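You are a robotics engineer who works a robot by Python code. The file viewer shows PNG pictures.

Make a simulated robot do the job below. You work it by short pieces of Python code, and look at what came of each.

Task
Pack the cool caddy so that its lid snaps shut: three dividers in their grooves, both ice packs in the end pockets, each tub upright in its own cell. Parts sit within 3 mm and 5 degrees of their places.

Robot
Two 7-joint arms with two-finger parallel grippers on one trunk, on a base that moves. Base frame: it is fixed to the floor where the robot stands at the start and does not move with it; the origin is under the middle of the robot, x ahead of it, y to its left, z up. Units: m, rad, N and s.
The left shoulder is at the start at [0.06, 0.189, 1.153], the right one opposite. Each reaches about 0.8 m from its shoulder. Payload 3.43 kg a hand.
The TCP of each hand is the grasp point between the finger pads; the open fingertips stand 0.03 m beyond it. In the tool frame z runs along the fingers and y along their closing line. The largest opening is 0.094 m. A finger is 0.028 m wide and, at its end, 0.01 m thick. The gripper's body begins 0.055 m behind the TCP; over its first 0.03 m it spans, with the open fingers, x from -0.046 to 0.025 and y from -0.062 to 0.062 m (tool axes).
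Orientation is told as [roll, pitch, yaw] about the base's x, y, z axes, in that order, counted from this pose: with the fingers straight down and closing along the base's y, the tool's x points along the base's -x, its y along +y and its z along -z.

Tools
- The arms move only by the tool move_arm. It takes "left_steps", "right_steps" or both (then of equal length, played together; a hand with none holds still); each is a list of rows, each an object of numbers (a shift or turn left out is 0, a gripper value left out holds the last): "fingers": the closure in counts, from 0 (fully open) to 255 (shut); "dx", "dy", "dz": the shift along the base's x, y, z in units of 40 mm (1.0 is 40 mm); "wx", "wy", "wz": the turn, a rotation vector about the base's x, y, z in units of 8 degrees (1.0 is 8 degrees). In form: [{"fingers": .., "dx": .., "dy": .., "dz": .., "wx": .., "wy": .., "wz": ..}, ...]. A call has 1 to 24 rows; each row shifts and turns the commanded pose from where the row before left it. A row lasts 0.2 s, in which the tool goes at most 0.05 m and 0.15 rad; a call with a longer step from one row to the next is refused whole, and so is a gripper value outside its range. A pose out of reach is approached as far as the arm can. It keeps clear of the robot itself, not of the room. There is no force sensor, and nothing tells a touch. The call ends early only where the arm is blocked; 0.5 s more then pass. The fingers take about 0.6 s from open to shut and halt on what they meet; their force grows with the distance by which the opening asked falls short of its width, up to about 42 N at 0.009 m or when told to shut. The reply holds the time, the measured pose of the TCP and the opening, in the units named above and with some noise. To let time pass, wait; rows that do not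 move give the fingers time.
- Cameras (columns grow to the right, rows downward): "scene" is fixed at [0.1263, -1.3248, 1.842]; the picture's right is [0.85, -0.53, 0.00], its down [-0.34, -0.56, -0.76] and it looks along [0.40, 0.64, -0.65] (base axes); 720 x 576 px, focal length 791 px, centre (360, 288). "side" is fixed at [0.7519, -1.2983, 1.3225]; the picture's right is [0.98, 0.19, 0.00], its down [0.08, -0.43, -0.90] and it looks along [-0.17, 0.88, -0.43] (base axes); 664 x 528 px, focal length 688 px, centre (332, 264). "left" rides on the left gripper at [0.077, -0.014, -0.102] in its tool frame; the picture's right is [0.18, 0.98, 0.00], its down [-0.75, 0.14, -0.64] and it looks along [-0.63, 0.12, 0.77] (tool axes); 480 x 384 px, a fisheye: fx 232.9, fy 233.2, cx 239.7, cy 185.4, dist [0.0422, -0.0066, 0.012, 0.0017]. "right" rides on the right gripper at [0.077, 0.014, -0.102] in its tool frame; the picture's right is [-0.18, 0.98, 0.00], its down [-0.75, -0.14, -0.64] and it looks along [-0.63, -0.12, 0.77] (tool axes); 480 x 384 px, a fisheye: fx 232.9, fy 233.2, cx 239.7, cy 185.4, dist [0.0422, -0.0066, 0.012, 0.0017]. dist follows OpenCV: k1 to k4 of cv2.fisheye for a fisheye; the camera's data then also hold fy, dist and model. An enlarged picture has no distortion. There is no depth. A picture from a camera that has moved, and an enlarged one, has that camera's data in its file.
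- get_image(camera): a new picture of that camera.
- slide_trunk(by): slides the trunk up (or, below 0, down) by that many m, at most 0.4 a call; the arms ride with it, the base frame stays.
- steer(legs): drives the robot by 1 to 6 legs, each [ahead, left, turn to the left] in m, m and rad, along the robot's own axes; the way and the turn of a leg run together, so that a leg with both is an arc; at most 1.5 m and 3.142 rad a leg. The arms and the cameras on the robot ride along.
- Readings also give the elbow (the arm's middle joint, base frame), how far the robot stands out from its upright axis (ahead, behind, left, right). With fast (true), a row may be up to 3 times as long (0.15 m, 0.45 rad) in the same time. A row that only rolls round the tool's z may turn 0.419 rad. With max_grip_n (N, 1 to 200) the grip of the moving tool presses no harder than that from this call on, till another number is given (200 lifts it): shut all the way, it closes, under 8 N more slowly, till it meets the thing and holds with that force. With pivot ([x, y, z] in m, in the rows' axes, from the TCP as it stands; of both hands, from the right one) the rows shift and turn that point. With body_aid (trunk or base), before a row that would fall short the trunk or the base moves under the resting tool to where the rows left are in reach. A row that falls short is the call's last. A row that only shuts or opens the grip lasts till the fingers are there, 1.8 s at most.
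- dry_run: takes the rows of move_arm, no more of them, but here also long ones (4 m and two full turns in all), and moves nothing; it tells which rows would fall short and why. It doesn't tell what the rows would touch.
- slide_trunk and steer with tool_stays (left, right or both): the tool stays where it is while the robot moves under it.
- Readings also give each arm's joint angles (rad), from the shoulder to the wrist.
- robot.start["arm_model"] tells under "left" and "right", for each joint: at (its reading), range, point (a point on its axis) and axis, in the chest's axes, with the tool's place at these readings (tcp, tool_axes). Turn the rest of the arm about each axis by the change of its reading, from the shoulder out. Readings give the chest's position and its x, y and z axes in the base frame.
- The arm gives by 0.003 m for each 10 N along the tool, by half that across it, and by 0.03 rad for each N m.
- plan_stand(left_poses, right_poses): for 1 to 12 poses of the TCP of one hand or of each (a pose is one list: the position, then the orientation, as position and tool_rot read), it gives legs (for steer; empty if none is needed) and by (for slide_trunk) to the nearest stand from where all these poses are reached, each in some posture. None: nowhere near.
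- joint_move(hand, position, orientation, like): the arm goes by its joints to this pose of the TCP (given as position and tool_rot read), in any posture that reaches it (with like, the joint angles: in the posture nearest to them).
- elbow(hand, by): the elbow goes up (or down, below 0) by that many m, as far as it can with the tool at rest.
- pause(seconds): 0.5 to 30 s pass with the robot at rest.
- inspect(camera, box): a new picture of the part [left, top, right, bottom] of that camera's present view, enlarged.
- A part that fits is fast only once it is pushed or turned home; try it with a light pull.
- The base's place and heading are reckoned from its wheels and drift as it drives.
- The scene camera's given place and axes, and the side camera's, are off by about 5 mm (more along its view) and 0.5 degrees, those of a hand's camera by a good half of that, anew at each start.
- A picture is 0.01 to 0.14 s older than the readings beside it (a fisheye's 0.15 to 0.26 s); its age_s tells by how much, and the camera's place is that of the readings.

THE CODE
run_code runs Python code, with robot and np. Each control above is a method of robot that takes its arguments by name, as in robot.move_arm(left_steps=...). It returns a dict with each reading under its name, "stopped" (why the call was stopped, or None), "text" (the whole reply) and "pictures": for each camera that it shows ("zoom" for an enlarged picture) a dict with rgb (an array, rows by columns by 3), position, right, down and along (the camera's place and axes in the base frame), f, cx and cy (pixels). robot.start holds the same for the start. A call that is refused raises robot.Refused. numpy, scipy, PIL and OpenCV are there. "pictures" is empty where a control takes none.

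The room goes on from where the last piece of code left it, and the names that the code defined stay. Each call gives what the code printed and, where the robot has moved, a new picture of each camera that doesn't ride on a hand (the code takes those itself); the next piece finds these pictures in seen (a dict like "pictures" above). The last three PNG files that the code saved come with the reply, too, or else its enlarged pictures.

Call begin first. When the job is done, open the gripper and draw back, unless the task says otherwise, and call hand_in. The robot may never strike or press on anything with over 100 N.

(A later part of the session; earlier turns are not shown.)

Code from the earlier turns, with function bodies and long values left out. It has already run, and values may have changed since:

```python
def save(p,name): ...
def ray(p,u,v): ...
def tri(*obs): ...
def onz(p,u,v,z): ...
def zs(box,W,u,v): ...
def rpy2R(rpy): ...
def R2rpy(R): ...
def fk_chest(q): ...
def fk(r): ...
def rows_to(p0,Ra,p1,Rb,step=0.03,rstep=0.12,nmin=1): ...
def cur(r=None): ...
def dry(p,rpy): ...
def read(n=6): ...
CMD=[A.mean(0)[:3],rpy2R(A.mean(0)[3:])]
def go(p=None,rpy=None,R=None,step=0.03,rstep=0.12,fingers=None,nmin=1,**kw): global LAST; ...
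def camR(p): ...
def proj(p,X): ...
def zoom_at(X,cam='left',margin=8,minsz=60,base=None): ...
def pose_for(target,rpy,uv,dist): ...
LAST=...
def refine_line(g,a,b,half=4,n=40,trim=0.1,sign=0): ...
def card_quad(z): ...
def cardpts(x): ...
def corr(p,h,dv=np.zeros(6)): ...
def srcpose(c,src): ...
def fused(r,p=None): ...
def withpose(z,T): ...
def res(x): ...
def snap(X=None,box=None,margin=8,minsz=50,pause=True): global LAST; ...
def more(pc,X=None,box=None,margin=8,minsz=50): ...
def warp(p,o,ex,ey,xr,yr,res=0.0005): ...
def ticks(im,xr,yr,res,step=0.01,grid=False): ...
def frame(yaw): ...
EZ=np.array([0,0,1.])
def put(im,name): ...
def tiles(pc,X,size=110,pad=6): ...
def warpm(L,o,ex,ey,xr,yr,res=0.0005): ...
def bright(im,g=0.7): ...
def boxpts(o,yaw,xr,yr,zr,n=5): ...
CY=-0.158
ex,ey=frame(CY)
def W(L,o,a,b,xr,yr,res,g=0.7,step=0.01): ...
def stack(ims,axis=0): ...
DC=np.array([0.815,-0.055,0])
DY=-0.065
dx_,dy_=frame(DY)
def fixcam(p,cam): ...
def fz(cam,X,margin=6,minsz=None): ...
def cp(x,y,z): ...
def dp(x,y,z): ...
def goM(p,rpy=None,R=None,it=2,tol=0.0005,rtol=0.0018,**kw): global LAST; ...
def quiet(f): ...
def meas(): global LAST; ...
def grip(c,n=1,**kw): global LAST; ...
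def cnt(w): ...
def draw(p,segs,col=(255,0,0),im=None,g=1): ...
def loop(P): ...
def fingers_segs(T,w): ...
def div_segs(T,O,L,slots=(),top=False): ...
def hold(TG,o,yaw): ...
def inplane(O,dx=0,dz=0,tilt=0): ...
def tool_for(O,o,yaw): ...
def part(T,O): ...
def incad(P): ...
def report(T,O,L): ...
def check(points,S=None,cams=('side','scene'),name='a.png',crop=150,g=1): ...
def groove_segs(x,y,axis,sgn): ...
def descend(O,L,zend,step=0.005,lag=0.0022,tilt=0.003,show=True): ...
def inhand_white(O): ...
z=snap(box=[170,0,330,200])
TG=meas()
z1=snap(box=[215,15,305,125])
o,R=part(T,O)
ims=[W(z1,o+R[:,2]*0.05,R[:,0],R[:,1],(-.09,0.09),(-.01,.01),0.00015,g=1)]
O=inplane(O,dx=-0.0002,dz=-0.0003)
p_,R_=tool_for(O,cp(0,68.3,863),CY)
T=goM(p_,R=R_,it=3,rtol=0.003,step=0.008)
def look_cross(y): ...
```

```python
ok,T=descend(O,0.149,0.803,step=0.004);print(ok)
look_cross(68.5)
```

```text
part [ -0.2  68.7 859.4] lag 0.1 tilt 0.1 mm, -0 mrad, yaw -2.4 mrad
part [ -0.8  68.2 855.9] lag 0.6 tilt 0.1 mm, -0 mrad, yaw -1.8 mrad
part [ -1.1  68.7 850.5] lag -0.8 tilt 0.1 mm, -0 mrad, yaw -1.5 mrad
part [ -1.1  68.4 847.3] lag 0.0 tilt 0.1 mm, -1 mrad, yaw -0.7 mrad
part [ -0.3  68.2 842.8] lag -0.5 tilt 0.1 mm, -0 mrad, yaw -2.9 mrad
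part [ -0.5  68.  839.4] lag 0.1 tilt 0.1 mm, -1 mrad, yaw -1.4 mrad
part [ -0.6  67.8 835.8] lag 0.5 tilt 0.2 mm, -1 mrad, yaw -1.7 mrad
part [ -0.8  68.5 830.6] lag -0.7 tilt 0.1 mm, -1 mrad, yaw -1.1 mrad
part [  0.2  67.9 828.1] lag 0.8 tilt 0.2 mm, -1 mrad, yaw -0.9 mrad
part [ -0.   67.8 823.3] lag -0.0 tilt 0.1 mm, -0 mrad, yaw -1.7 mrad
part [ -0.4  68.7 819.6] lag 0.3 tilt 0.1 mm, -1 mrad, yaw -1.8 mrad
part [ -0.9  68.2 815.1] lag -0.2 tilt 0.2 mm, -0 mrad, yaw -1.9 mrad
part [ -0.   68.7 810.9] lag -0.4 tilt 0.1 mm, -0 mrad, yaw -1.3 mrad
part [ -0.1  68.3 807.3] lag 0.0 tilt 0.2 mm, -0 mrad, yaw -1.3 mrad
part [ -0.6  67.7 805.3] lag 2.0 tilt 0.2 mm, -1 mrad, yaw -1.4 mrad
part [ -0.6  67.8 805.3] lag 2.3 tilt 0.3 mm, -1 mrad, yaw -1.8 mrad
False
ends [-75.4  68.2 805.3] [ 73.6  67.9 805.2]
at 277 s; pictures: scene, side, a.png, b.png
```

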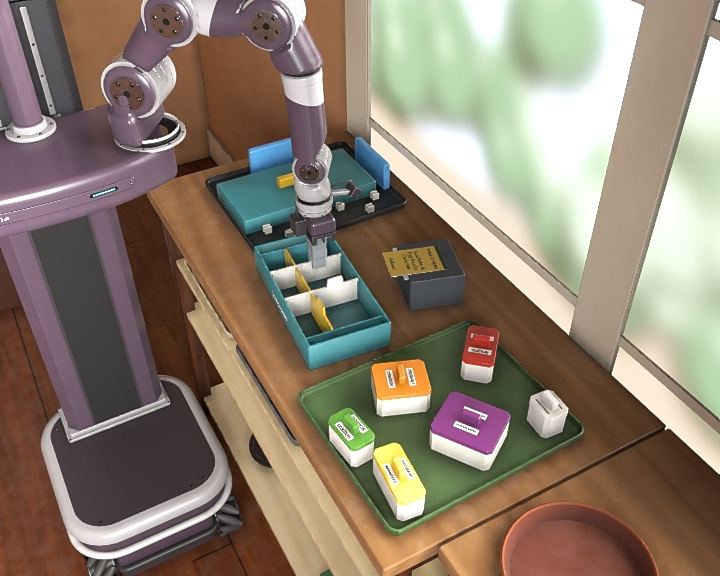

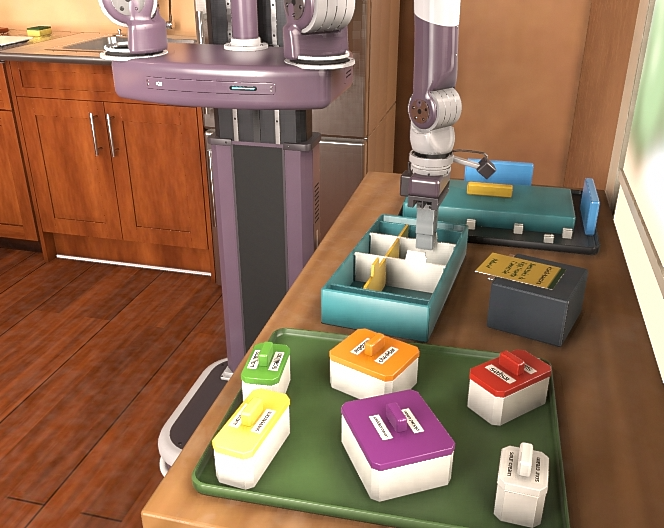

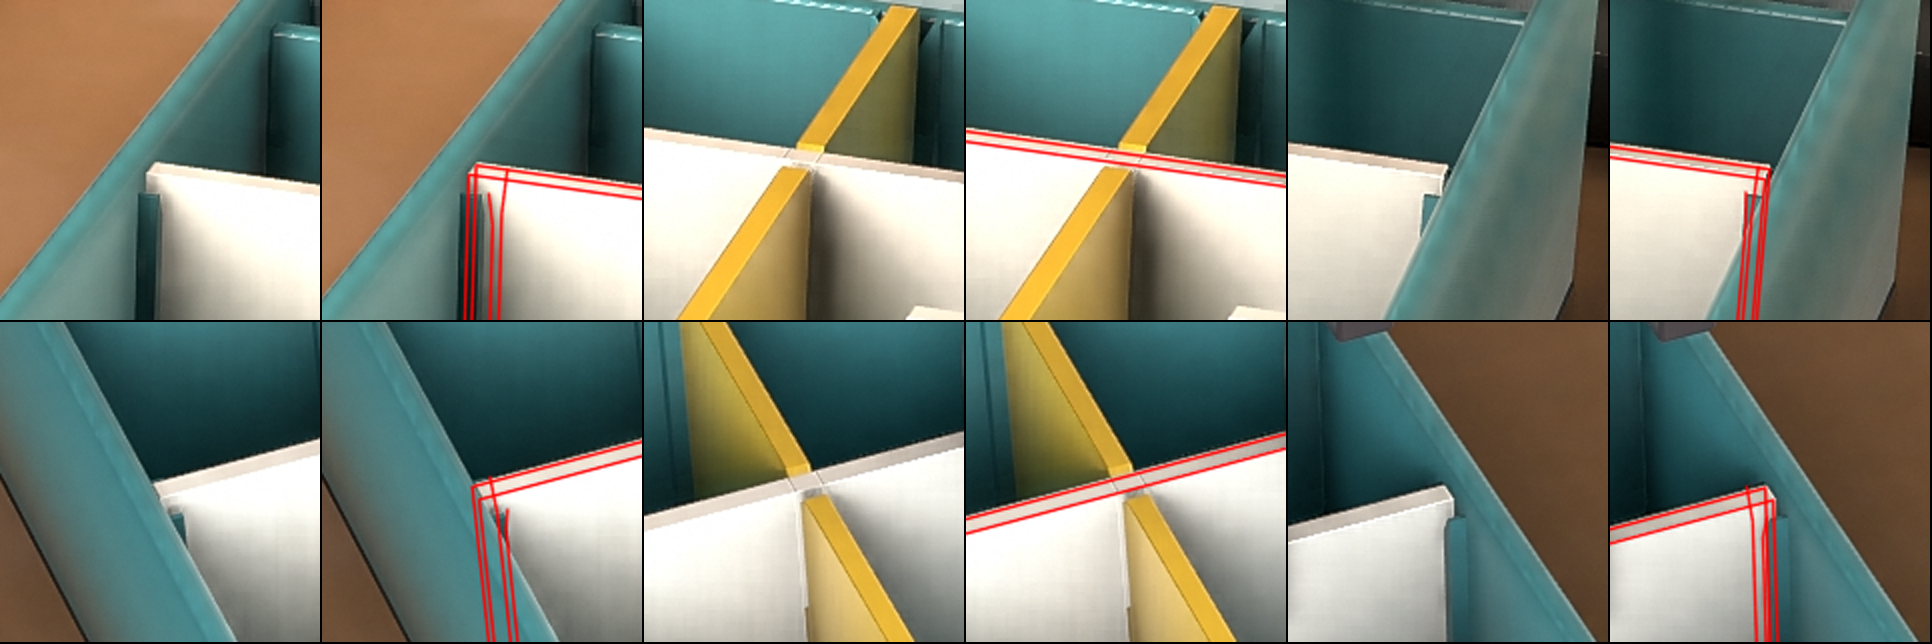

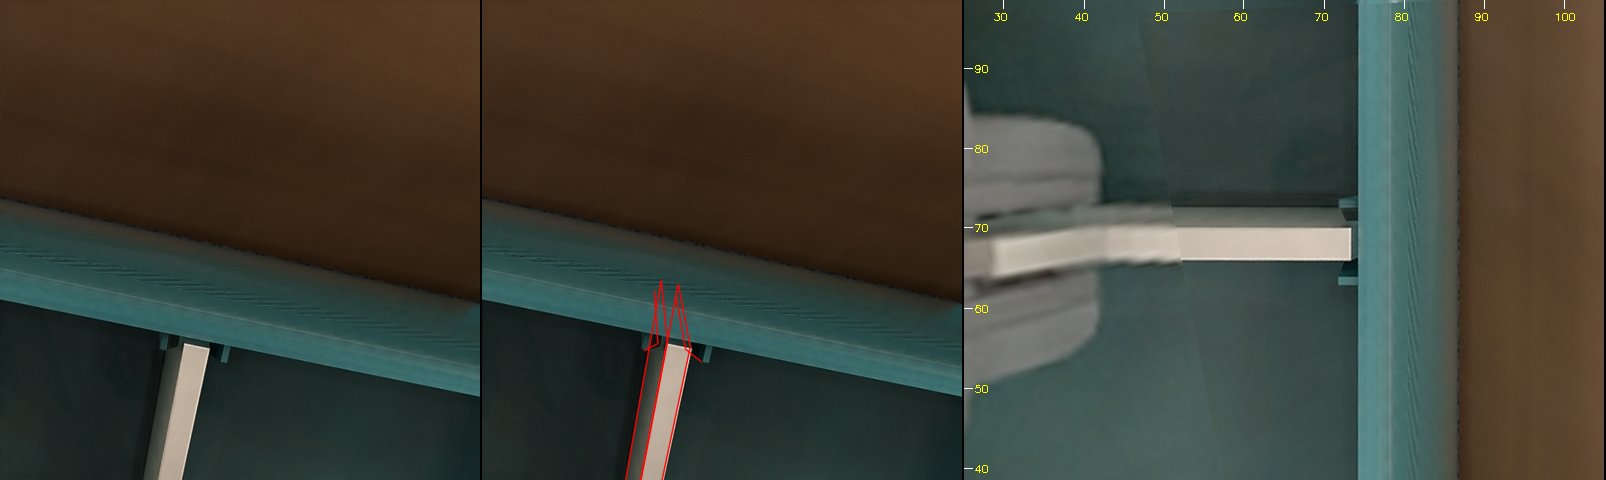

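```python
quiet(lambda:go(CMD[0]+[0,0,0.002],step=0.002))
grip(cnt(0.014));grip(cnt(0.022))
go(CMD[0]+[0,0,0.04],step=0.01);go(CMD[0]+[0,0,0.08])
go([0.76,-0.12,1.0],[0,0,-1.6]);grip(0)
IM=[]
P2=boxpts(dp(185,110,0),DY,(-.02,.02),(-.085,.085),(0.8,0.875))
P1=boxpts(dp(-1,252,0),DY,(-.085,.085),(-.02,.02),(0.8,0.875))
for q,rpy,P in [(dp(172,100,970),[0,0,DY-np.pi/2],P2),(dp(150,110,970),[0,0,DY],P2),(dp(10,265,970),[0,0,DY],P1),(dp(0,220,970),[0,0,DY+np.pi/2],P1)]:
    t=dry(q,rpy)
    if 'every row' not in t: print(t); IM.append(None); continue
    go(q,rpy); pc=snap(); IM.append(tiles(pc,P,size=120));print(LAST['left_joint angles'])
put(stack([W(L,DC+EZ*0.871,dy_,-dx_,(0.02,.2),(-0.21,-.16),0.0002,g=1) for L in IM[:2] if L]+[W(IM[1],dp(177,0,0),dy_,EZ,(0.02,.2),(0.795,0.885),0.0002,g=1)]),'a.png')
put(stack([W(L,DC+EZ*0.871,dx_,dy_,(-0.09,.09),(0.225,.275),0.0002,g=1) for L in IM[2:] if L]+[W(IM[3],dp(0,243,0),dx_,EZ,(-0.09,.09),(0.795,0.885),0.0002,g=1)]),'b.png')
```

```text
width 0.0145 None
width 0.0224 None
at [ 0.6955 -0.2319  0.9131] [ 0.0009 -0.005   2.9755] err mm [1.4 2.5 0.8] mrad [-2. -4.  5.] w 0.0224
at [ 0.6955 -0.2319  0.9931] [ 0.0009 -0.005   2.9755] err mm [ 1.1  2.8 -0. ] mrad [2. 1. 7.] w 0.0224
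at [ 0.76 -0.12  1.  ] [ 0.   0.  -1.6] err mm [2.9 4.7 1.9] mrad [-4.  2.  8.] w 0.0224
width 0.0941 None
at [0.9931 0.0336 0.97  ] [ 0.      0.     -1.6358] err mm [0.4 5.4 1.9] mrad [-4.  2.  7.] w 0.0941
[1.742, 0.991, 0.23, 1.051, 0.003, 0.871, -1.747]
at [0.9718 0.045  0.97  ] [ 0.     0.    -0.065] err mm [3.2 3.1 1.1] mrad [-4. -3.  7.] w 0.0941
[1.768, 0.906, 0.29, 1.147, 0.005, 0.798, -0.206]
at [0.8422 0.2088 0.97  ] [ 0.     0.    -0.065] err mm [1.2 3.9 1.5] mrad [-5. -4.  4.] w 0.0941
[2.194, 0.672, 0.436, 1.435, 0.007, 0.597, -0.635]
at [0.8293 0.1645 0.97  ] [0.     0.     1.5058] err mm [1.  4.7 1.9] mrad [ 2. -2.  4.] w 0.0941
[2.114, 0.572, 0.499, 1.559, -0.003, 0.511, 1.026]
at 299 s; pictures: scene, side, a.png, b.png
```

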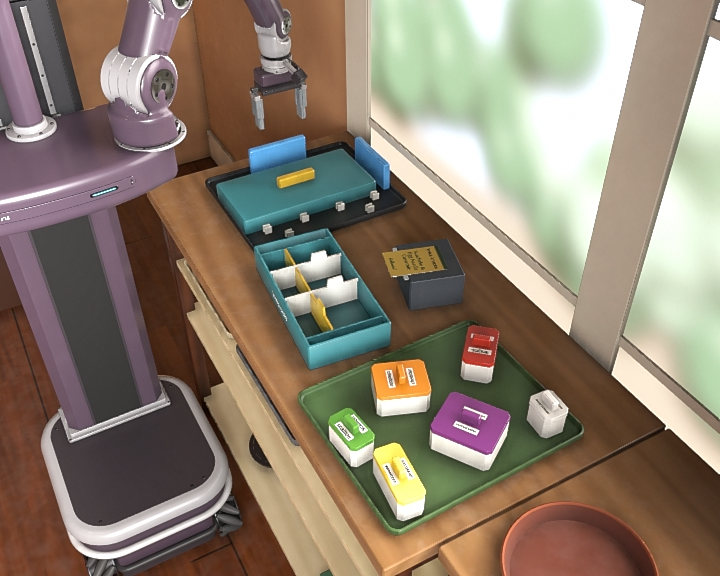

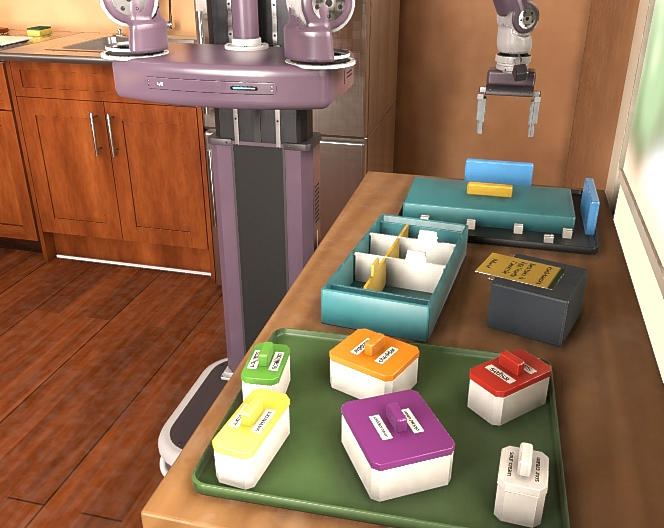

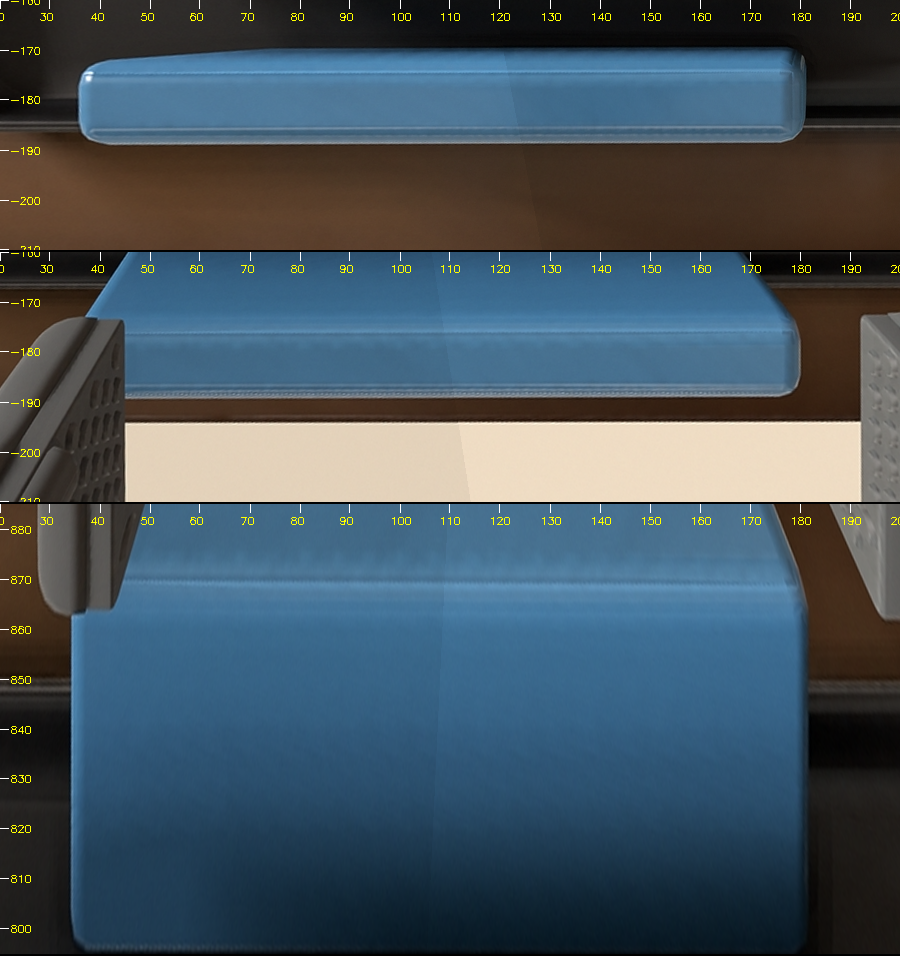

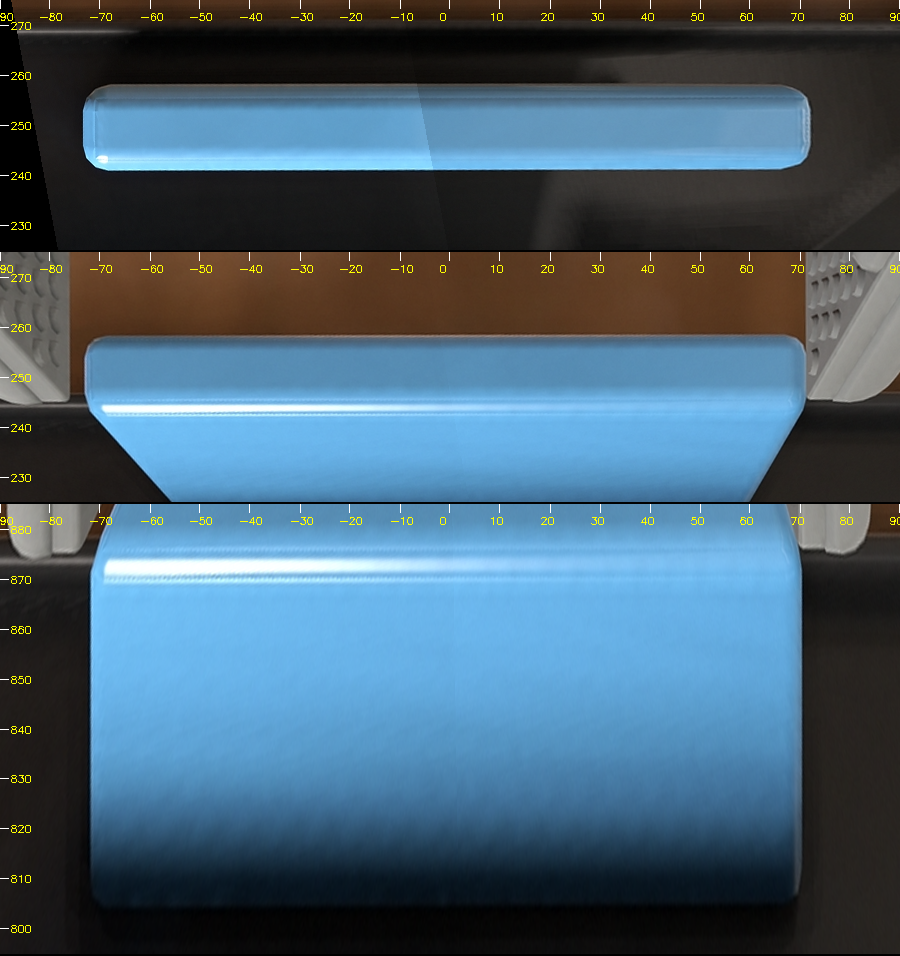

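```python
go(dp(-0.6,249.7,960),[0,0,DY]);grip(cnt(0.036))
OFF=[np.array([-0.001,-0.004,-0.001]),np.array([0.003,0.002,-0.003])]
T=goM(dp(-0.6,249.7,920),[0,0,DY],it=2,rtol=0.004)
T=goM(dp(-0.6,249.7,892),[0,0,DY],it=2,rtol=0.004,step=0.01)
z0=snap(box=[170,0,330,200])
grip(cnt(0.024)); grip(255)
TG=meas();print(TG[0],R2rpy(TG[1]))
O=inplane(hold(TG,dp(-0.6,249.7,805.2),DY));print(O)
go(CMD[0]+[0,0,0.012],step=0.004)
z1=snap(box=[170,0,330,200]);put(stack([z0['rgb'],z1['rgb']],1),'b.png')
put(fz('scene',[dp(-80,250,930),dp(80,250,805)])['rgb'],'a.png')
```

```text
at [0.8306 0.1942 0.96  ] [ 0.     0.    -0.065] err mm [3.1 4.  1.9] mrad [-5. -3.  2.] w 0.0941
width 0.0358 None
M [0.8295 0.1945 0.9195] [-0.0022 -0.0026 -0.0653] err mm [-1.1  0.3 -0.5] mrad [-2.4 -2.4 -0.3] k 2 w 0.0358
M [0.8304 0.1946 0.893 ] [-0.0024 -0.0035 -0.0646] err mm [-0.2  0.4  1. ] mrad [-2.6 -3.4  0.4] k 2 w 0.0358
width 0.0236 None
width 0.0162 None
[0.8302 0.1945 0.8928] [ 0.0017  0.0053 -0.0643]
(array([-0.0009,  0.    ,  0.0876]), array([[-1.    ,  0.    ,  0.0053],
       [ 0.    ,  1.    ,  0.    ],
       [-0.0053,  0.    , -1.    ]]))
at [0.8282 0.1907 0.903 ] [ 0.0028  0.001  -0.0679] err mm [1.9 2.8 1.2] mrad [-4.  1.  2.] w 0.0162
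at 314 s; pictures: scene, side, b.png, a.png
```

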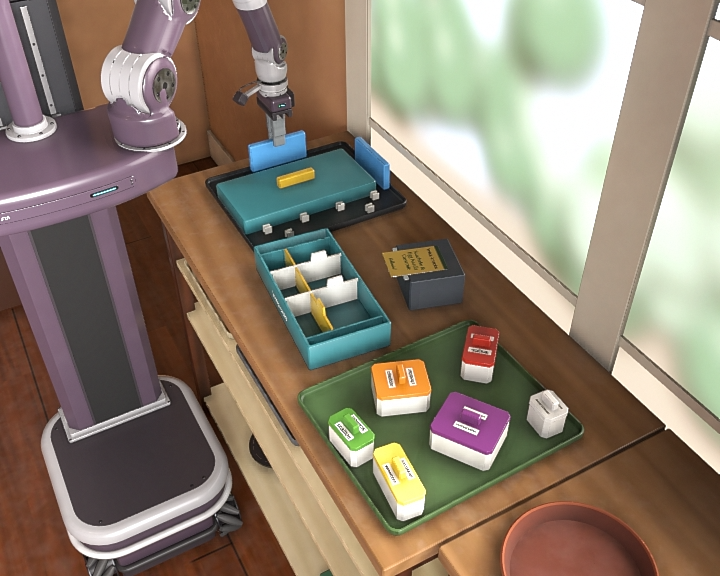

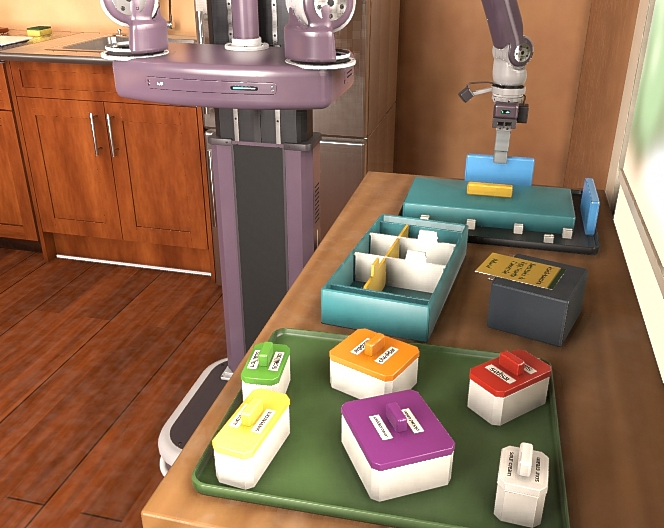

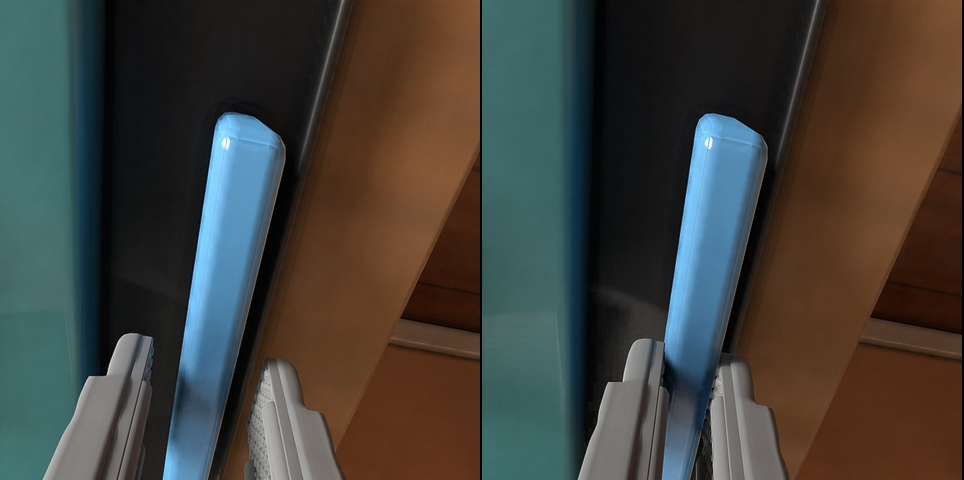

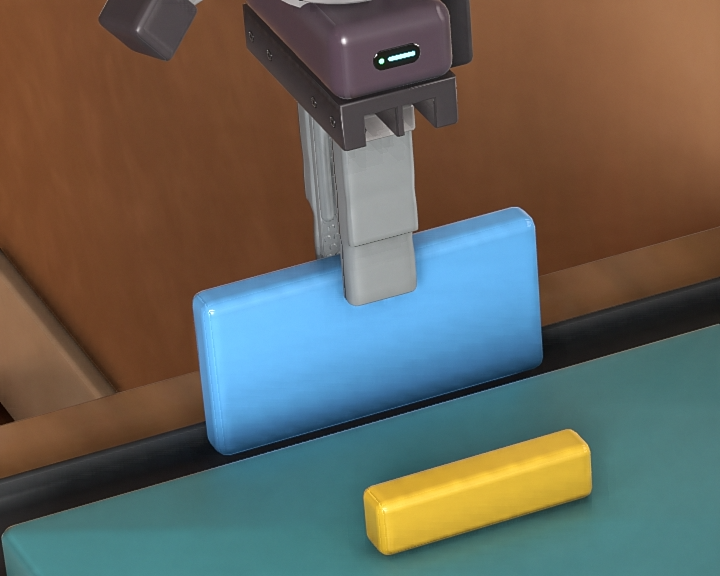

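```python
go(CMD[0]+[0,0,0.09],step=0.015)
go([0.76,-0.15,0.995],step=0.02)
p_,R_=tool_for(O,cp(0,-144.5,905),CY)
go(p_,R=R_,step=0.02)
OFF=[np.array([-0.002,-0.002,-0.001]),np.array([0.0,0,-0.003])]
p_,R_=tool_for(O,cp(0,-144.5,866),CY)
T=goM(p_,R=R_,it=3,rtol=0.003,step=0.008);report(T,O,0.143)
def box_segs(T,O,L,Wd,H,z0=0):
    o,R=part(T,O);c=[(-L/2,-Wd/2),(L/2,-Wd/2),(L/2,Wd/2),(-L/2,Wd/2)]
    a=[o+R@[x,y,z0] for x,y in c];b=[o+R@[x,y,H] for x,y in c]
    return loop(a)+loop(b)+list(zip(a,b))
def look_pocket(sg):
    z=snap(box=[190,0,330,140]);T=z['T'];o,R=part(T,O)
    S=box_segs(T,O,0.143,0.017,0.068)+loop([cp(-75,sg*134,854),cp(75,sg*134,854),cp(75,sg*154.7,854),cp(-75,sg*154.7,854)])
    check([cp(-72,sg*144,862),cp(72,sg*144,862)],S,crop=170)
    put(stack([z['rgb'],draw(z,S),W(z,cp(0,0,855),frame(CY)[0],frame(CY)[1],(-.1,-.02),(sg*.144-.03,sg*.144+.03),0.000125)],1),'b.png');report(T,O,0.143)
look_pocket(-1)
```

```text
at [0.8282 0.1907 0.993 ] [ 0.0028  0.001  -0.0679] err mm [1.7 2.6 3.2] mrad [-4.  3.  2.] w 0.0162
at [ 0.76  -0.15   0.995] [ 0.0028  0.001  -0.0679] err mm [1.4 3.9 0.9] mrad [-4.  3.  2.] w 0.0162
at [ 0.6408 -0.4344  0.9926] [ 0.      0.0053 -0.158 ] err mm [1.8 2.9 1.9] mrad [-5.  3.  7.] w 0.0162
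M [ 0.6404 -0.4344  0.9537] [-0.0028  0.0067 -0.1587] err mm [-0.3  0.1  0.1] mrad [-2.6  1.8 -0.7] k 1 w 0.0162
ends [ -72.  -144.7  866.2] [  71.  -144.8  866. ]
ends [ -71.9 -144.6  866.2] [  71.1 -144.7  866. ]
at 328 s; pictures: scene, side, a.png, b.png
```

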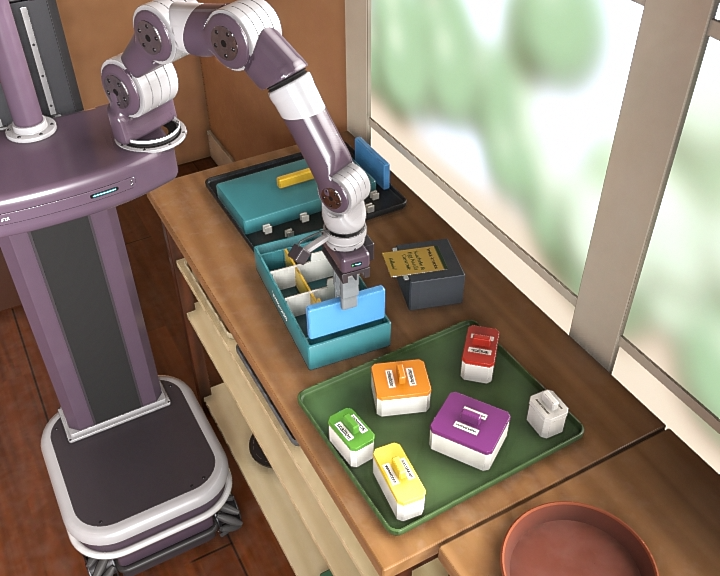

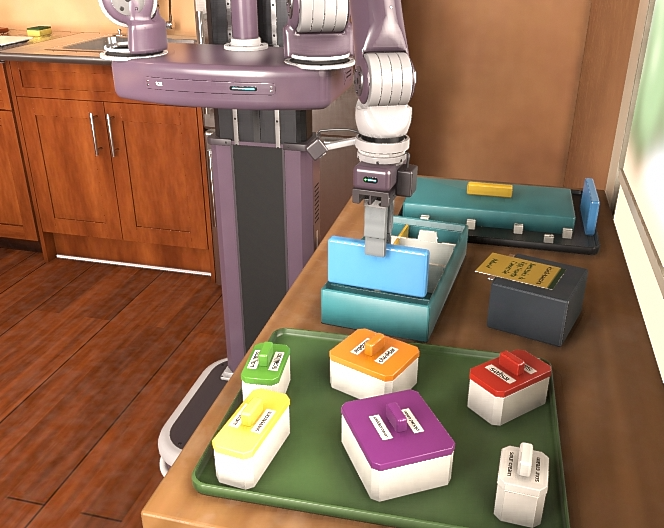

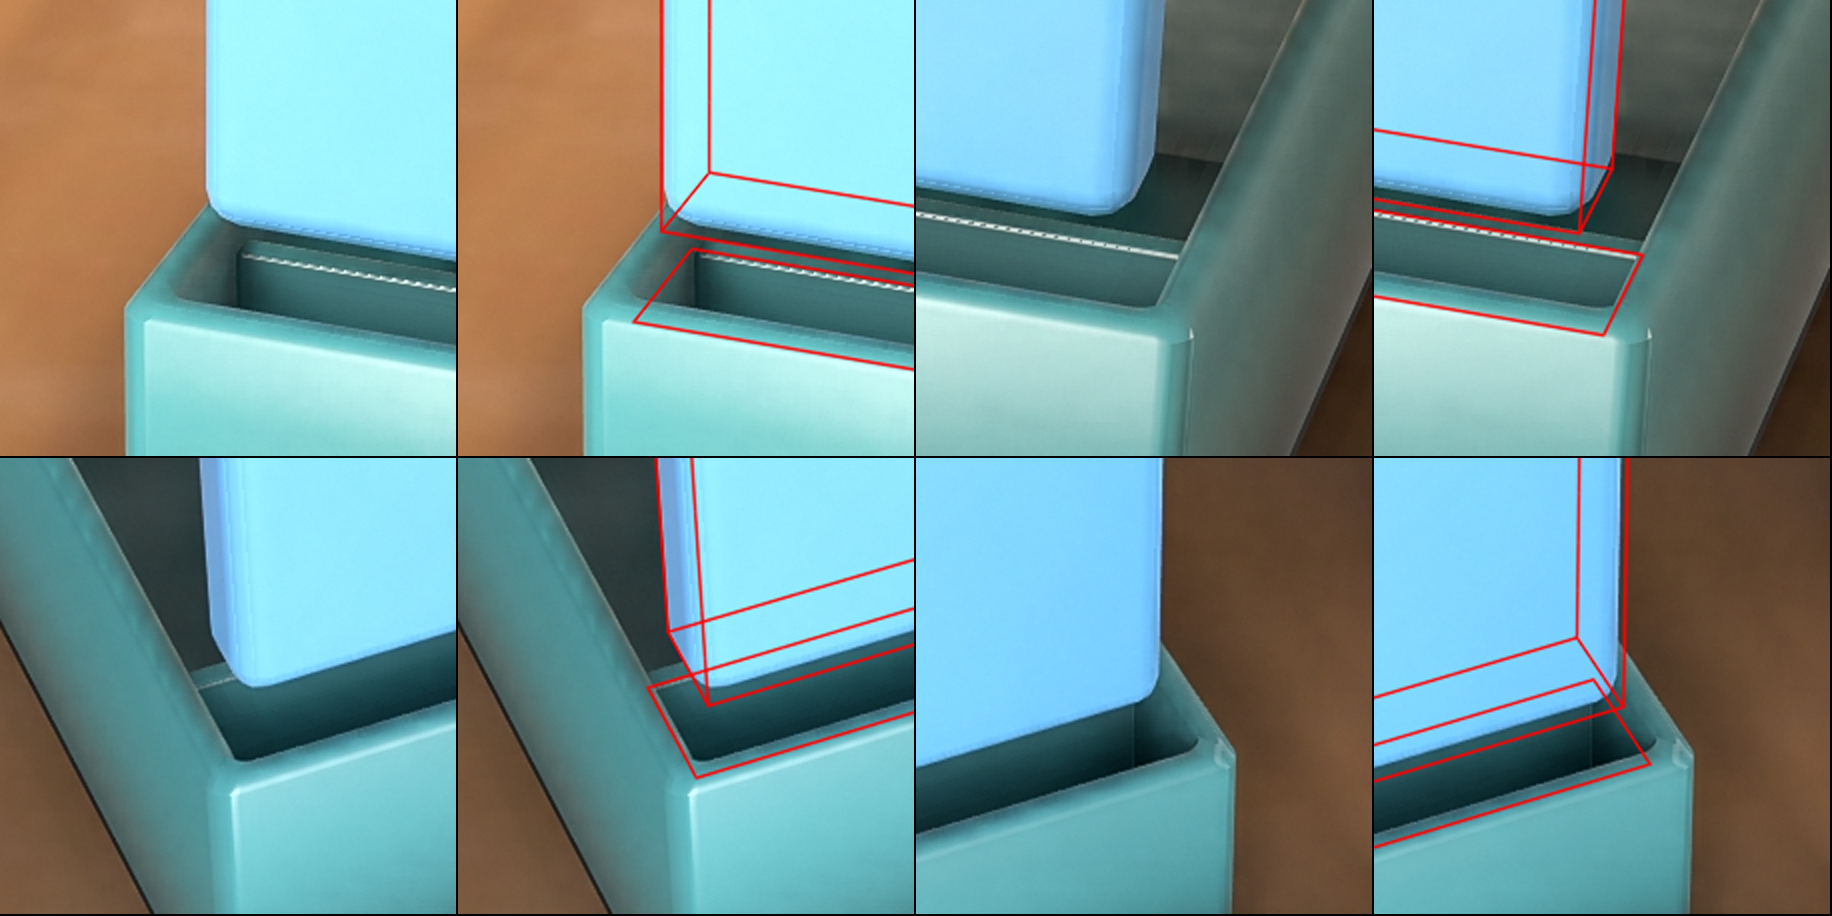

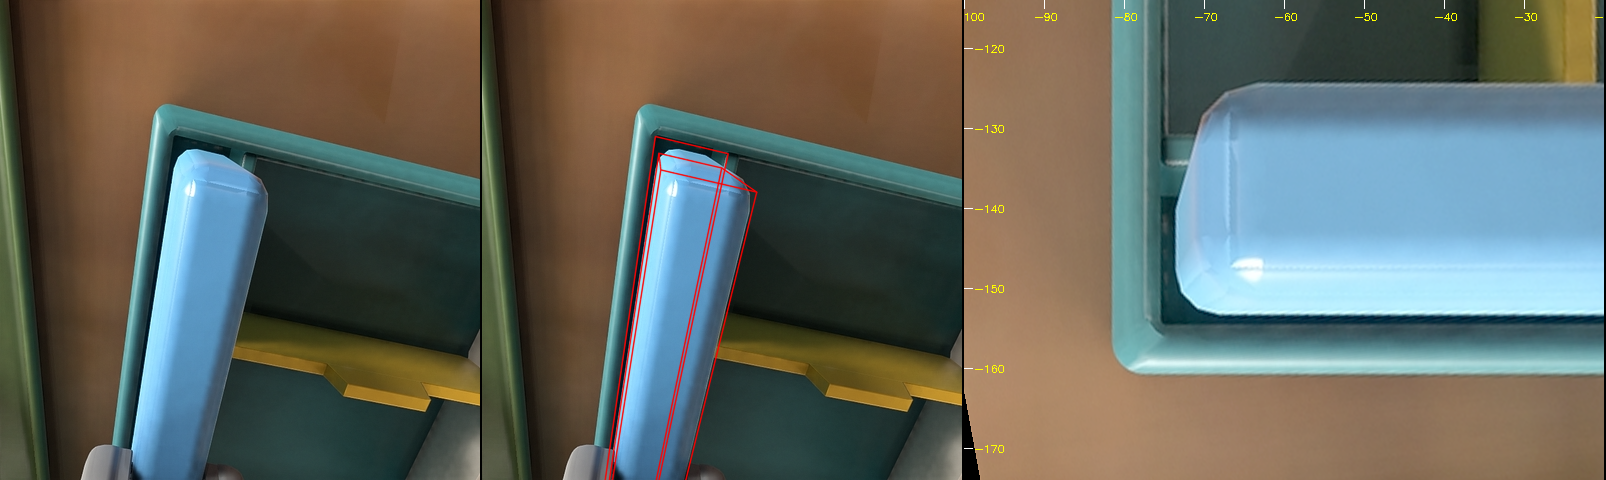

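```python
O=inplane(O,dx=-0.0008)
quiet(lambda:go(CMD[0]+ex*0.0012+ey*0.0002))
ok,T=descend(O,0.143,0.8035,step=0.005);print(ok)
look_pocket(-1)
```

```text
part [  -0.2 -143.9  860. ] lag -0.7 tilt -0.1 mm, 1 mrad, yaw -0.4 mrad
part [  -1.  -144.6  854.7] lag -1.0 tilt -0.1 mm, 1 mrad, yaw -1.4 mrad
part [   0.1 -144.4  849.6] lag -1.1 tilt 0.1 mm, 1 mrad, yaw -0.6 mrad
part [  -0.3 -144.5  844.6] lag -1.0 tilt -0.0 mm, 1 mrad, yaw -0.4 mrad
part [  -0.1 -145.   839.2] lag -1.4 tilt -0.0 mm, 1 mrad, yaw -1.5 mrad
part [  -1.3 -145.   834.9] lag -0.8 tilt -0.0 mm, 0 mrad, yaw -1.2 mrad
part [  -1.1 -144.5  829.7] lag -1.0 tilt -0.1 mm, 1 mrad, yaw -0.7 mrad
part [   0.1 -144.3  824.9] lag -0.8 tilt -0.1 mm, 0 mrad, yaw -0.0 mrad
part [   0.3 -144.2  820.1] lag -0.5 tilt -0.1 mm, 1 mrad, yaw -0.4 mrad
part [  -0.6 -144.5  814.2] lag -1.4 tilt -0.0 mm, -0 mrad, yaw -1.3 mrad
part [   0.  -144.   808.8] lag -1.8 tilt -0.1 mm, 1 mrad, yaw -0.8 mrad
part [  -0.  -144.6  806.8] lag 1.2 tilt 0.3 mm, -0 mrad, yaw -1.2 mrad
part [  -0.1 -144.8  805.9] lag 2.4 tilt 0.3 mm, 0 mrad, yaw -1.2 mrad
False
ends [ -71.7 -144.7  805.9] [  71.3 -144.9  806. ]
at 347 s; pictures: scene, side, a.png, b.png
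```

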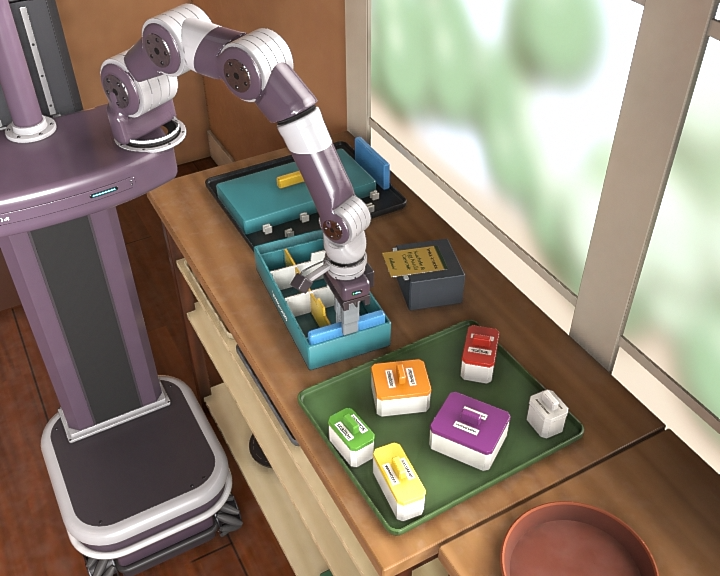

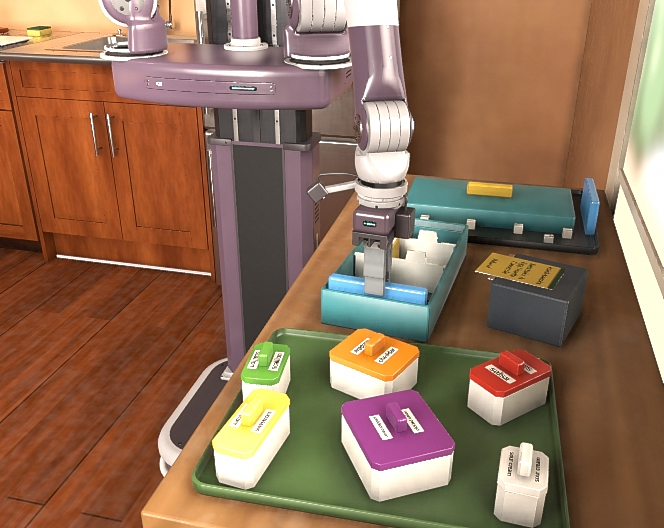

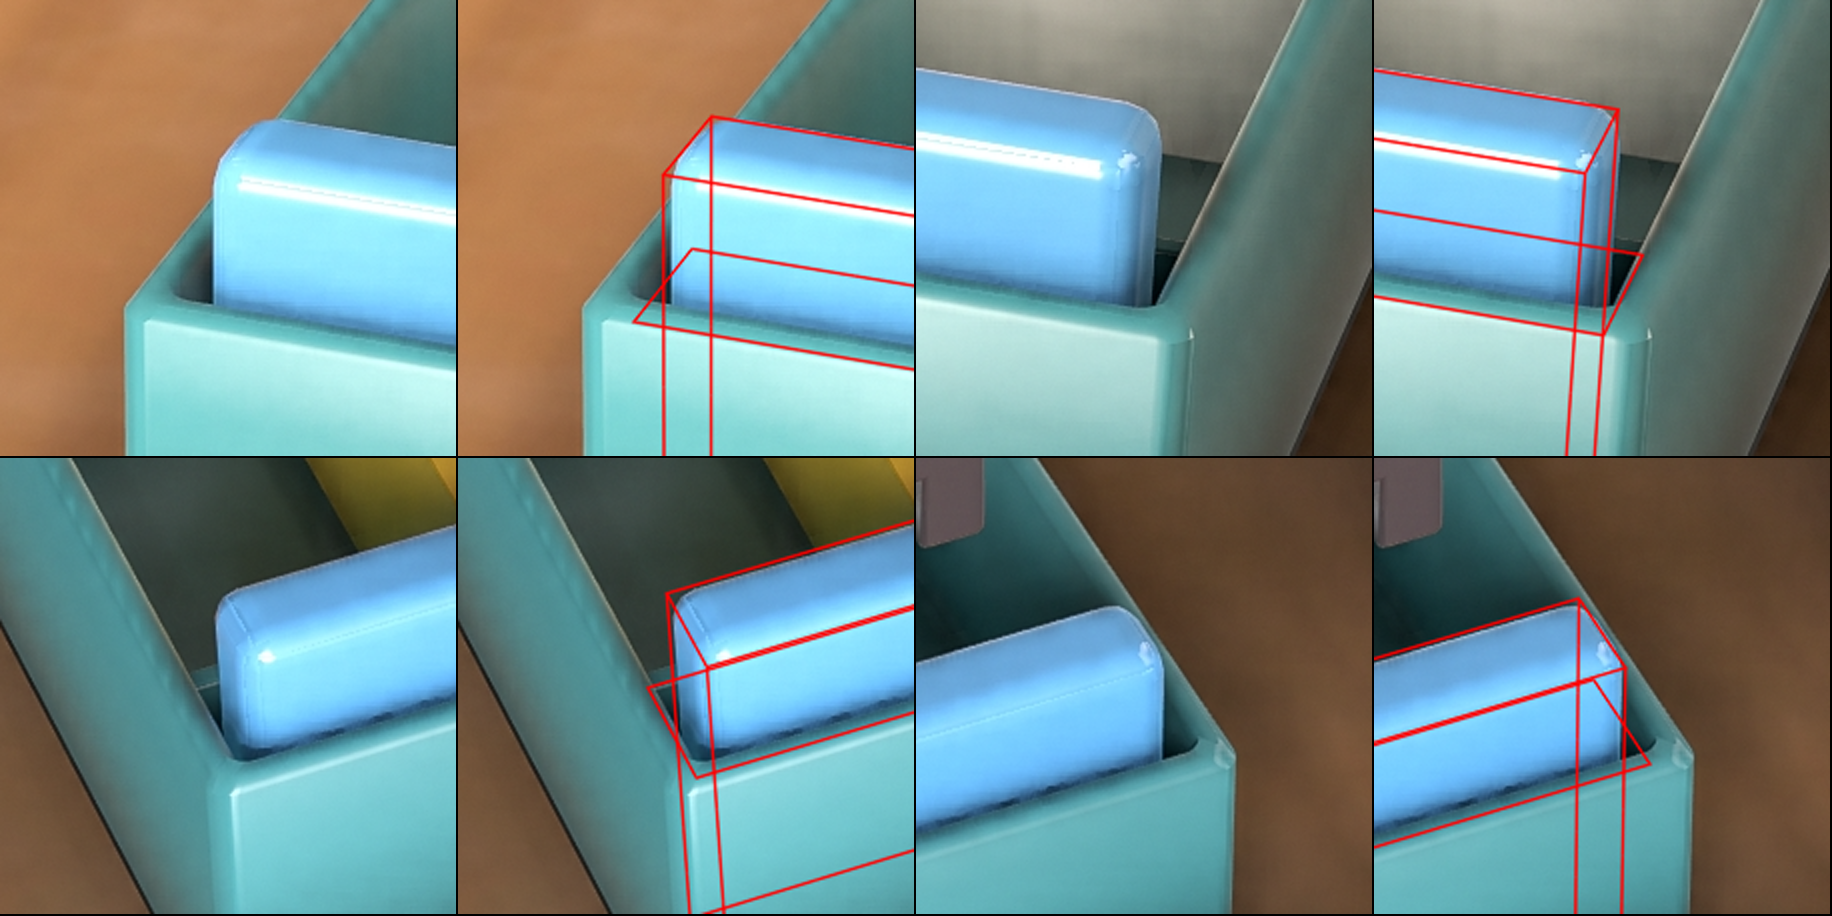

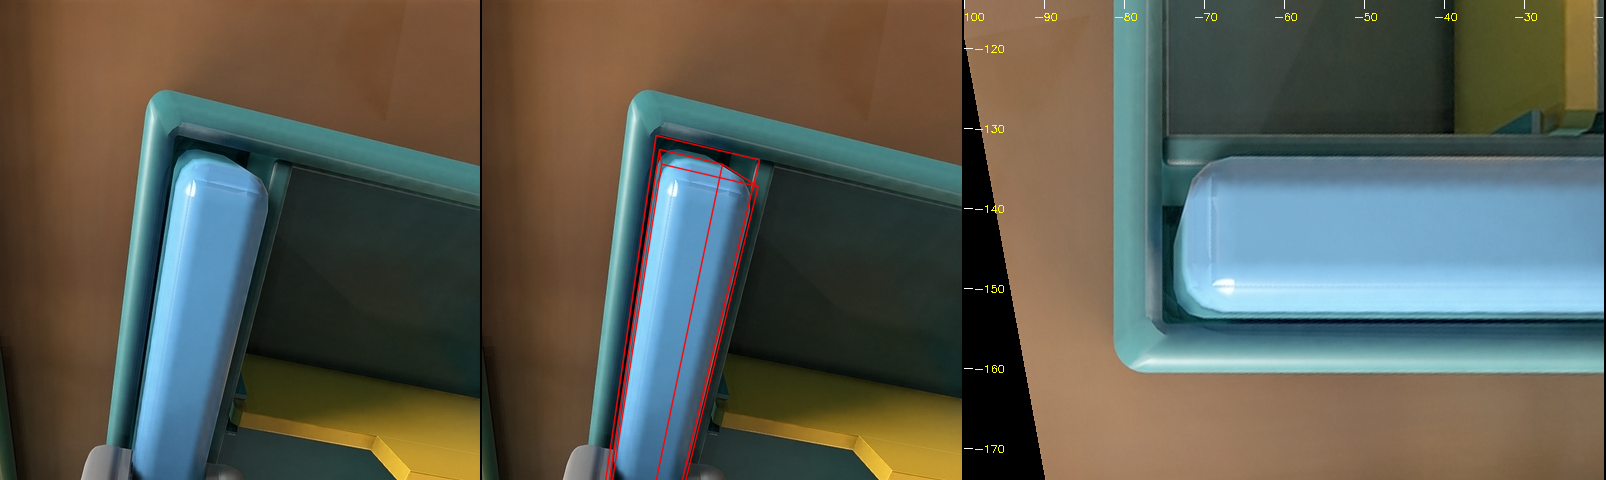

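```python
quiet(lambda:go(CMD[0]+[0,0,0.0015],step=0.002))
grip(cnt(0.024));grip(cnt(0.036))
go(CMD[0]+[0,0,0.03],step=0.01);go(CMD[0]+[0,0,0.05])
Y2=DY-np.pi/2
go(dp(180.2,108.3,960),[0,0,Y2])
OFF=[np.array([-0.001,-0.004,-0.001]),np.array([0.003,0.0,-0.005])]
T=goM(dp(180.2,108.3,920),[0,0,Y2],it=2,rtol=0.004)
T=goM(dp(180.2,108.3,892),[0,0,Y2],it=2,rtol=0.004,step=0.01)
z0=snap(box=[170,0,330,200])
put(stack([z0['rgb'],W(z0,DC+EZ*0.872,dy_,-dx_,(0.02,.2),(-0.21,-.16),0.0002,g=1)],1),'b.png')
put(fz('scene',[dp(180,30,930),dp(180,180,805)])['rgb'],'a.png')
```

```text
width 0.0244 None
width 0.0364 None
at [ 0.6393 -0.4376  0.9208] [ 0.0019  0.0042 -0.1603] err mm [1.2 2.4 1.2] mrad [-1. -0.  2.] w 0.0364
at [ 0.6393 -0.4376  0.9708] [ 0.0019  0.0042 -0.1603] err mm [2.  1.4 1.8] mrad [-3.  0.  2.] w 0.0364
at [1.0019 0.0414 0.96  ] [ 0.      0.     -1.6358] err mm [3.4 4.1 2.1] mrad [-1.  1. -0.] w 0.0364
M [1.0011 0.041  0.9194] [-0.0029  0.0014 -1.6392] err mm [-0.8 -0.4 -0.6] mrad [ 1.6  2.8 -3.4] k 2 w 0.0364
M [1.0009 0.0415 0.8931] [ 0.0033 -0.0031 -1.631 ] err mm [-0.9  0.1  1.1] mrad [-3.3 -3.1  4.8] k 2 w 0.0364
at 364 s; pictures: scene, side, b.png, a.png
```

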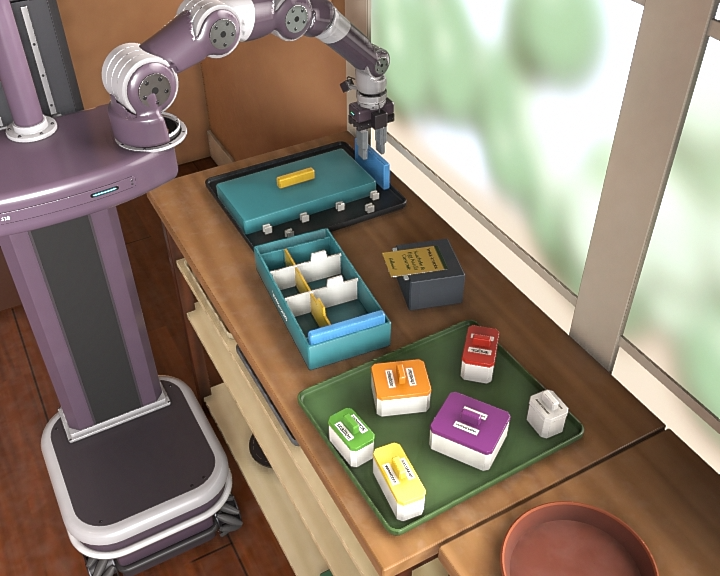

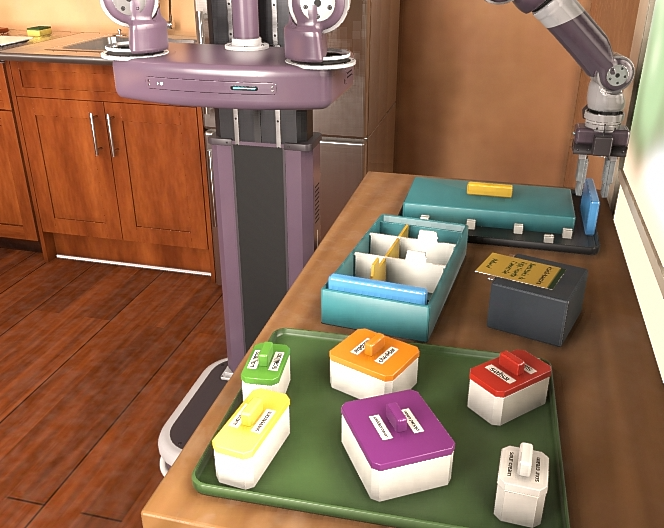

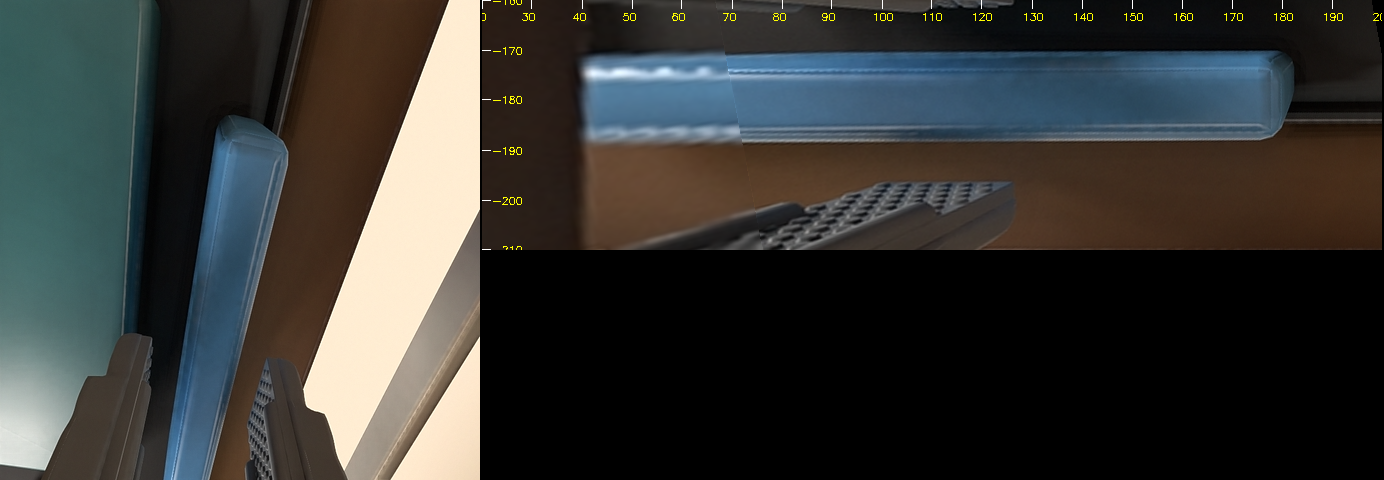

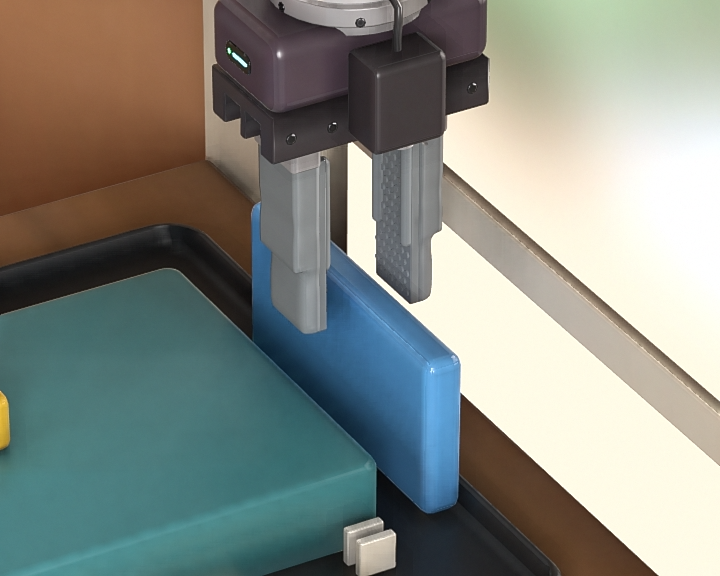

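```python
grip(cnt(0.024)); grip(255)
TG=meas();print(TG[0],R2rpy(TG[1]))
O=inplane(hold(TG,dp(180,108.3,805.2),Y2));print(O)
go(CMD[0]+[0,0,0.012],step=0.004)
go(CMD[0]+[0,0,0.085],step=0.015)
go([0.85,-0.06,0.995],step=0.02)
p_,R_=tool_for(O,cp(0,144.3,905),CY)
go(p_,R=R_,step=0.02,rstep=0.1)
OFF=[np.array([-0.002,-0.003,-0.001]),np.array([0.0,0,-0.003])]
p_,R_=tool_for(O,cp(0,144.2,866),CY)
T=goM(p_,R=R_,it=3,rtol=0.003,step=0.008);report(T,O,0.143)
look_pocket(1)
```

```text
width 0.0245 None
width 0.016 None
[1.001  0.0421 0.8929] [-0.0018 -0.0012 -1.6366]
(array([-0.0005,  0.    ,  0.0877]), array([[-1.    ,  0.    , -0.0012],
       [ 0.    ,  1.    ,  0.    ],
       [ 0.0012,  0.    , -1.    ]]))
at [0.9984 0.0385 0.9036] [ 0.0018 -0.0015 -1.6389] err mm [2.9 4.2 0.3] mrad [1. 2. 2.] w 0.016
at [0.9984 0.0385 0.9886] [ 0.0018 -0.0015 -1.6389] err mm [1.  3.8 1.4] mrad [1. 2. 2.] w 0.016
at [ 0.85  -0.06   0.995] [ 0.0018 -0.0015 -1.6389] err mm [2.4 3.9 1.2] mrad [1. 2. 2.] w 0.016
at [ 0.686  -0.1492  0.9927] [-0.     -0.0012 -0.158 ] err mm [2.9 4.9 0.9] mrad [-2.  0.  4.] w 0.016
M [ 0.6869 -0.1504  0.9539] [-0.0012 -0.002  -0.1645] err mm [ 0.9 -1.1  0.2] mrad [-1.3 -0.7 -6.5] k 3 w 0.016
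ends [-70.4 143.6 866.1] [ 72.6 142.7 866.3]
ends [-70.4 143.6 866.1] [ 72.6 142.7 866.3]
at 380 s; pictures: scene, side, a.png, b.png
```

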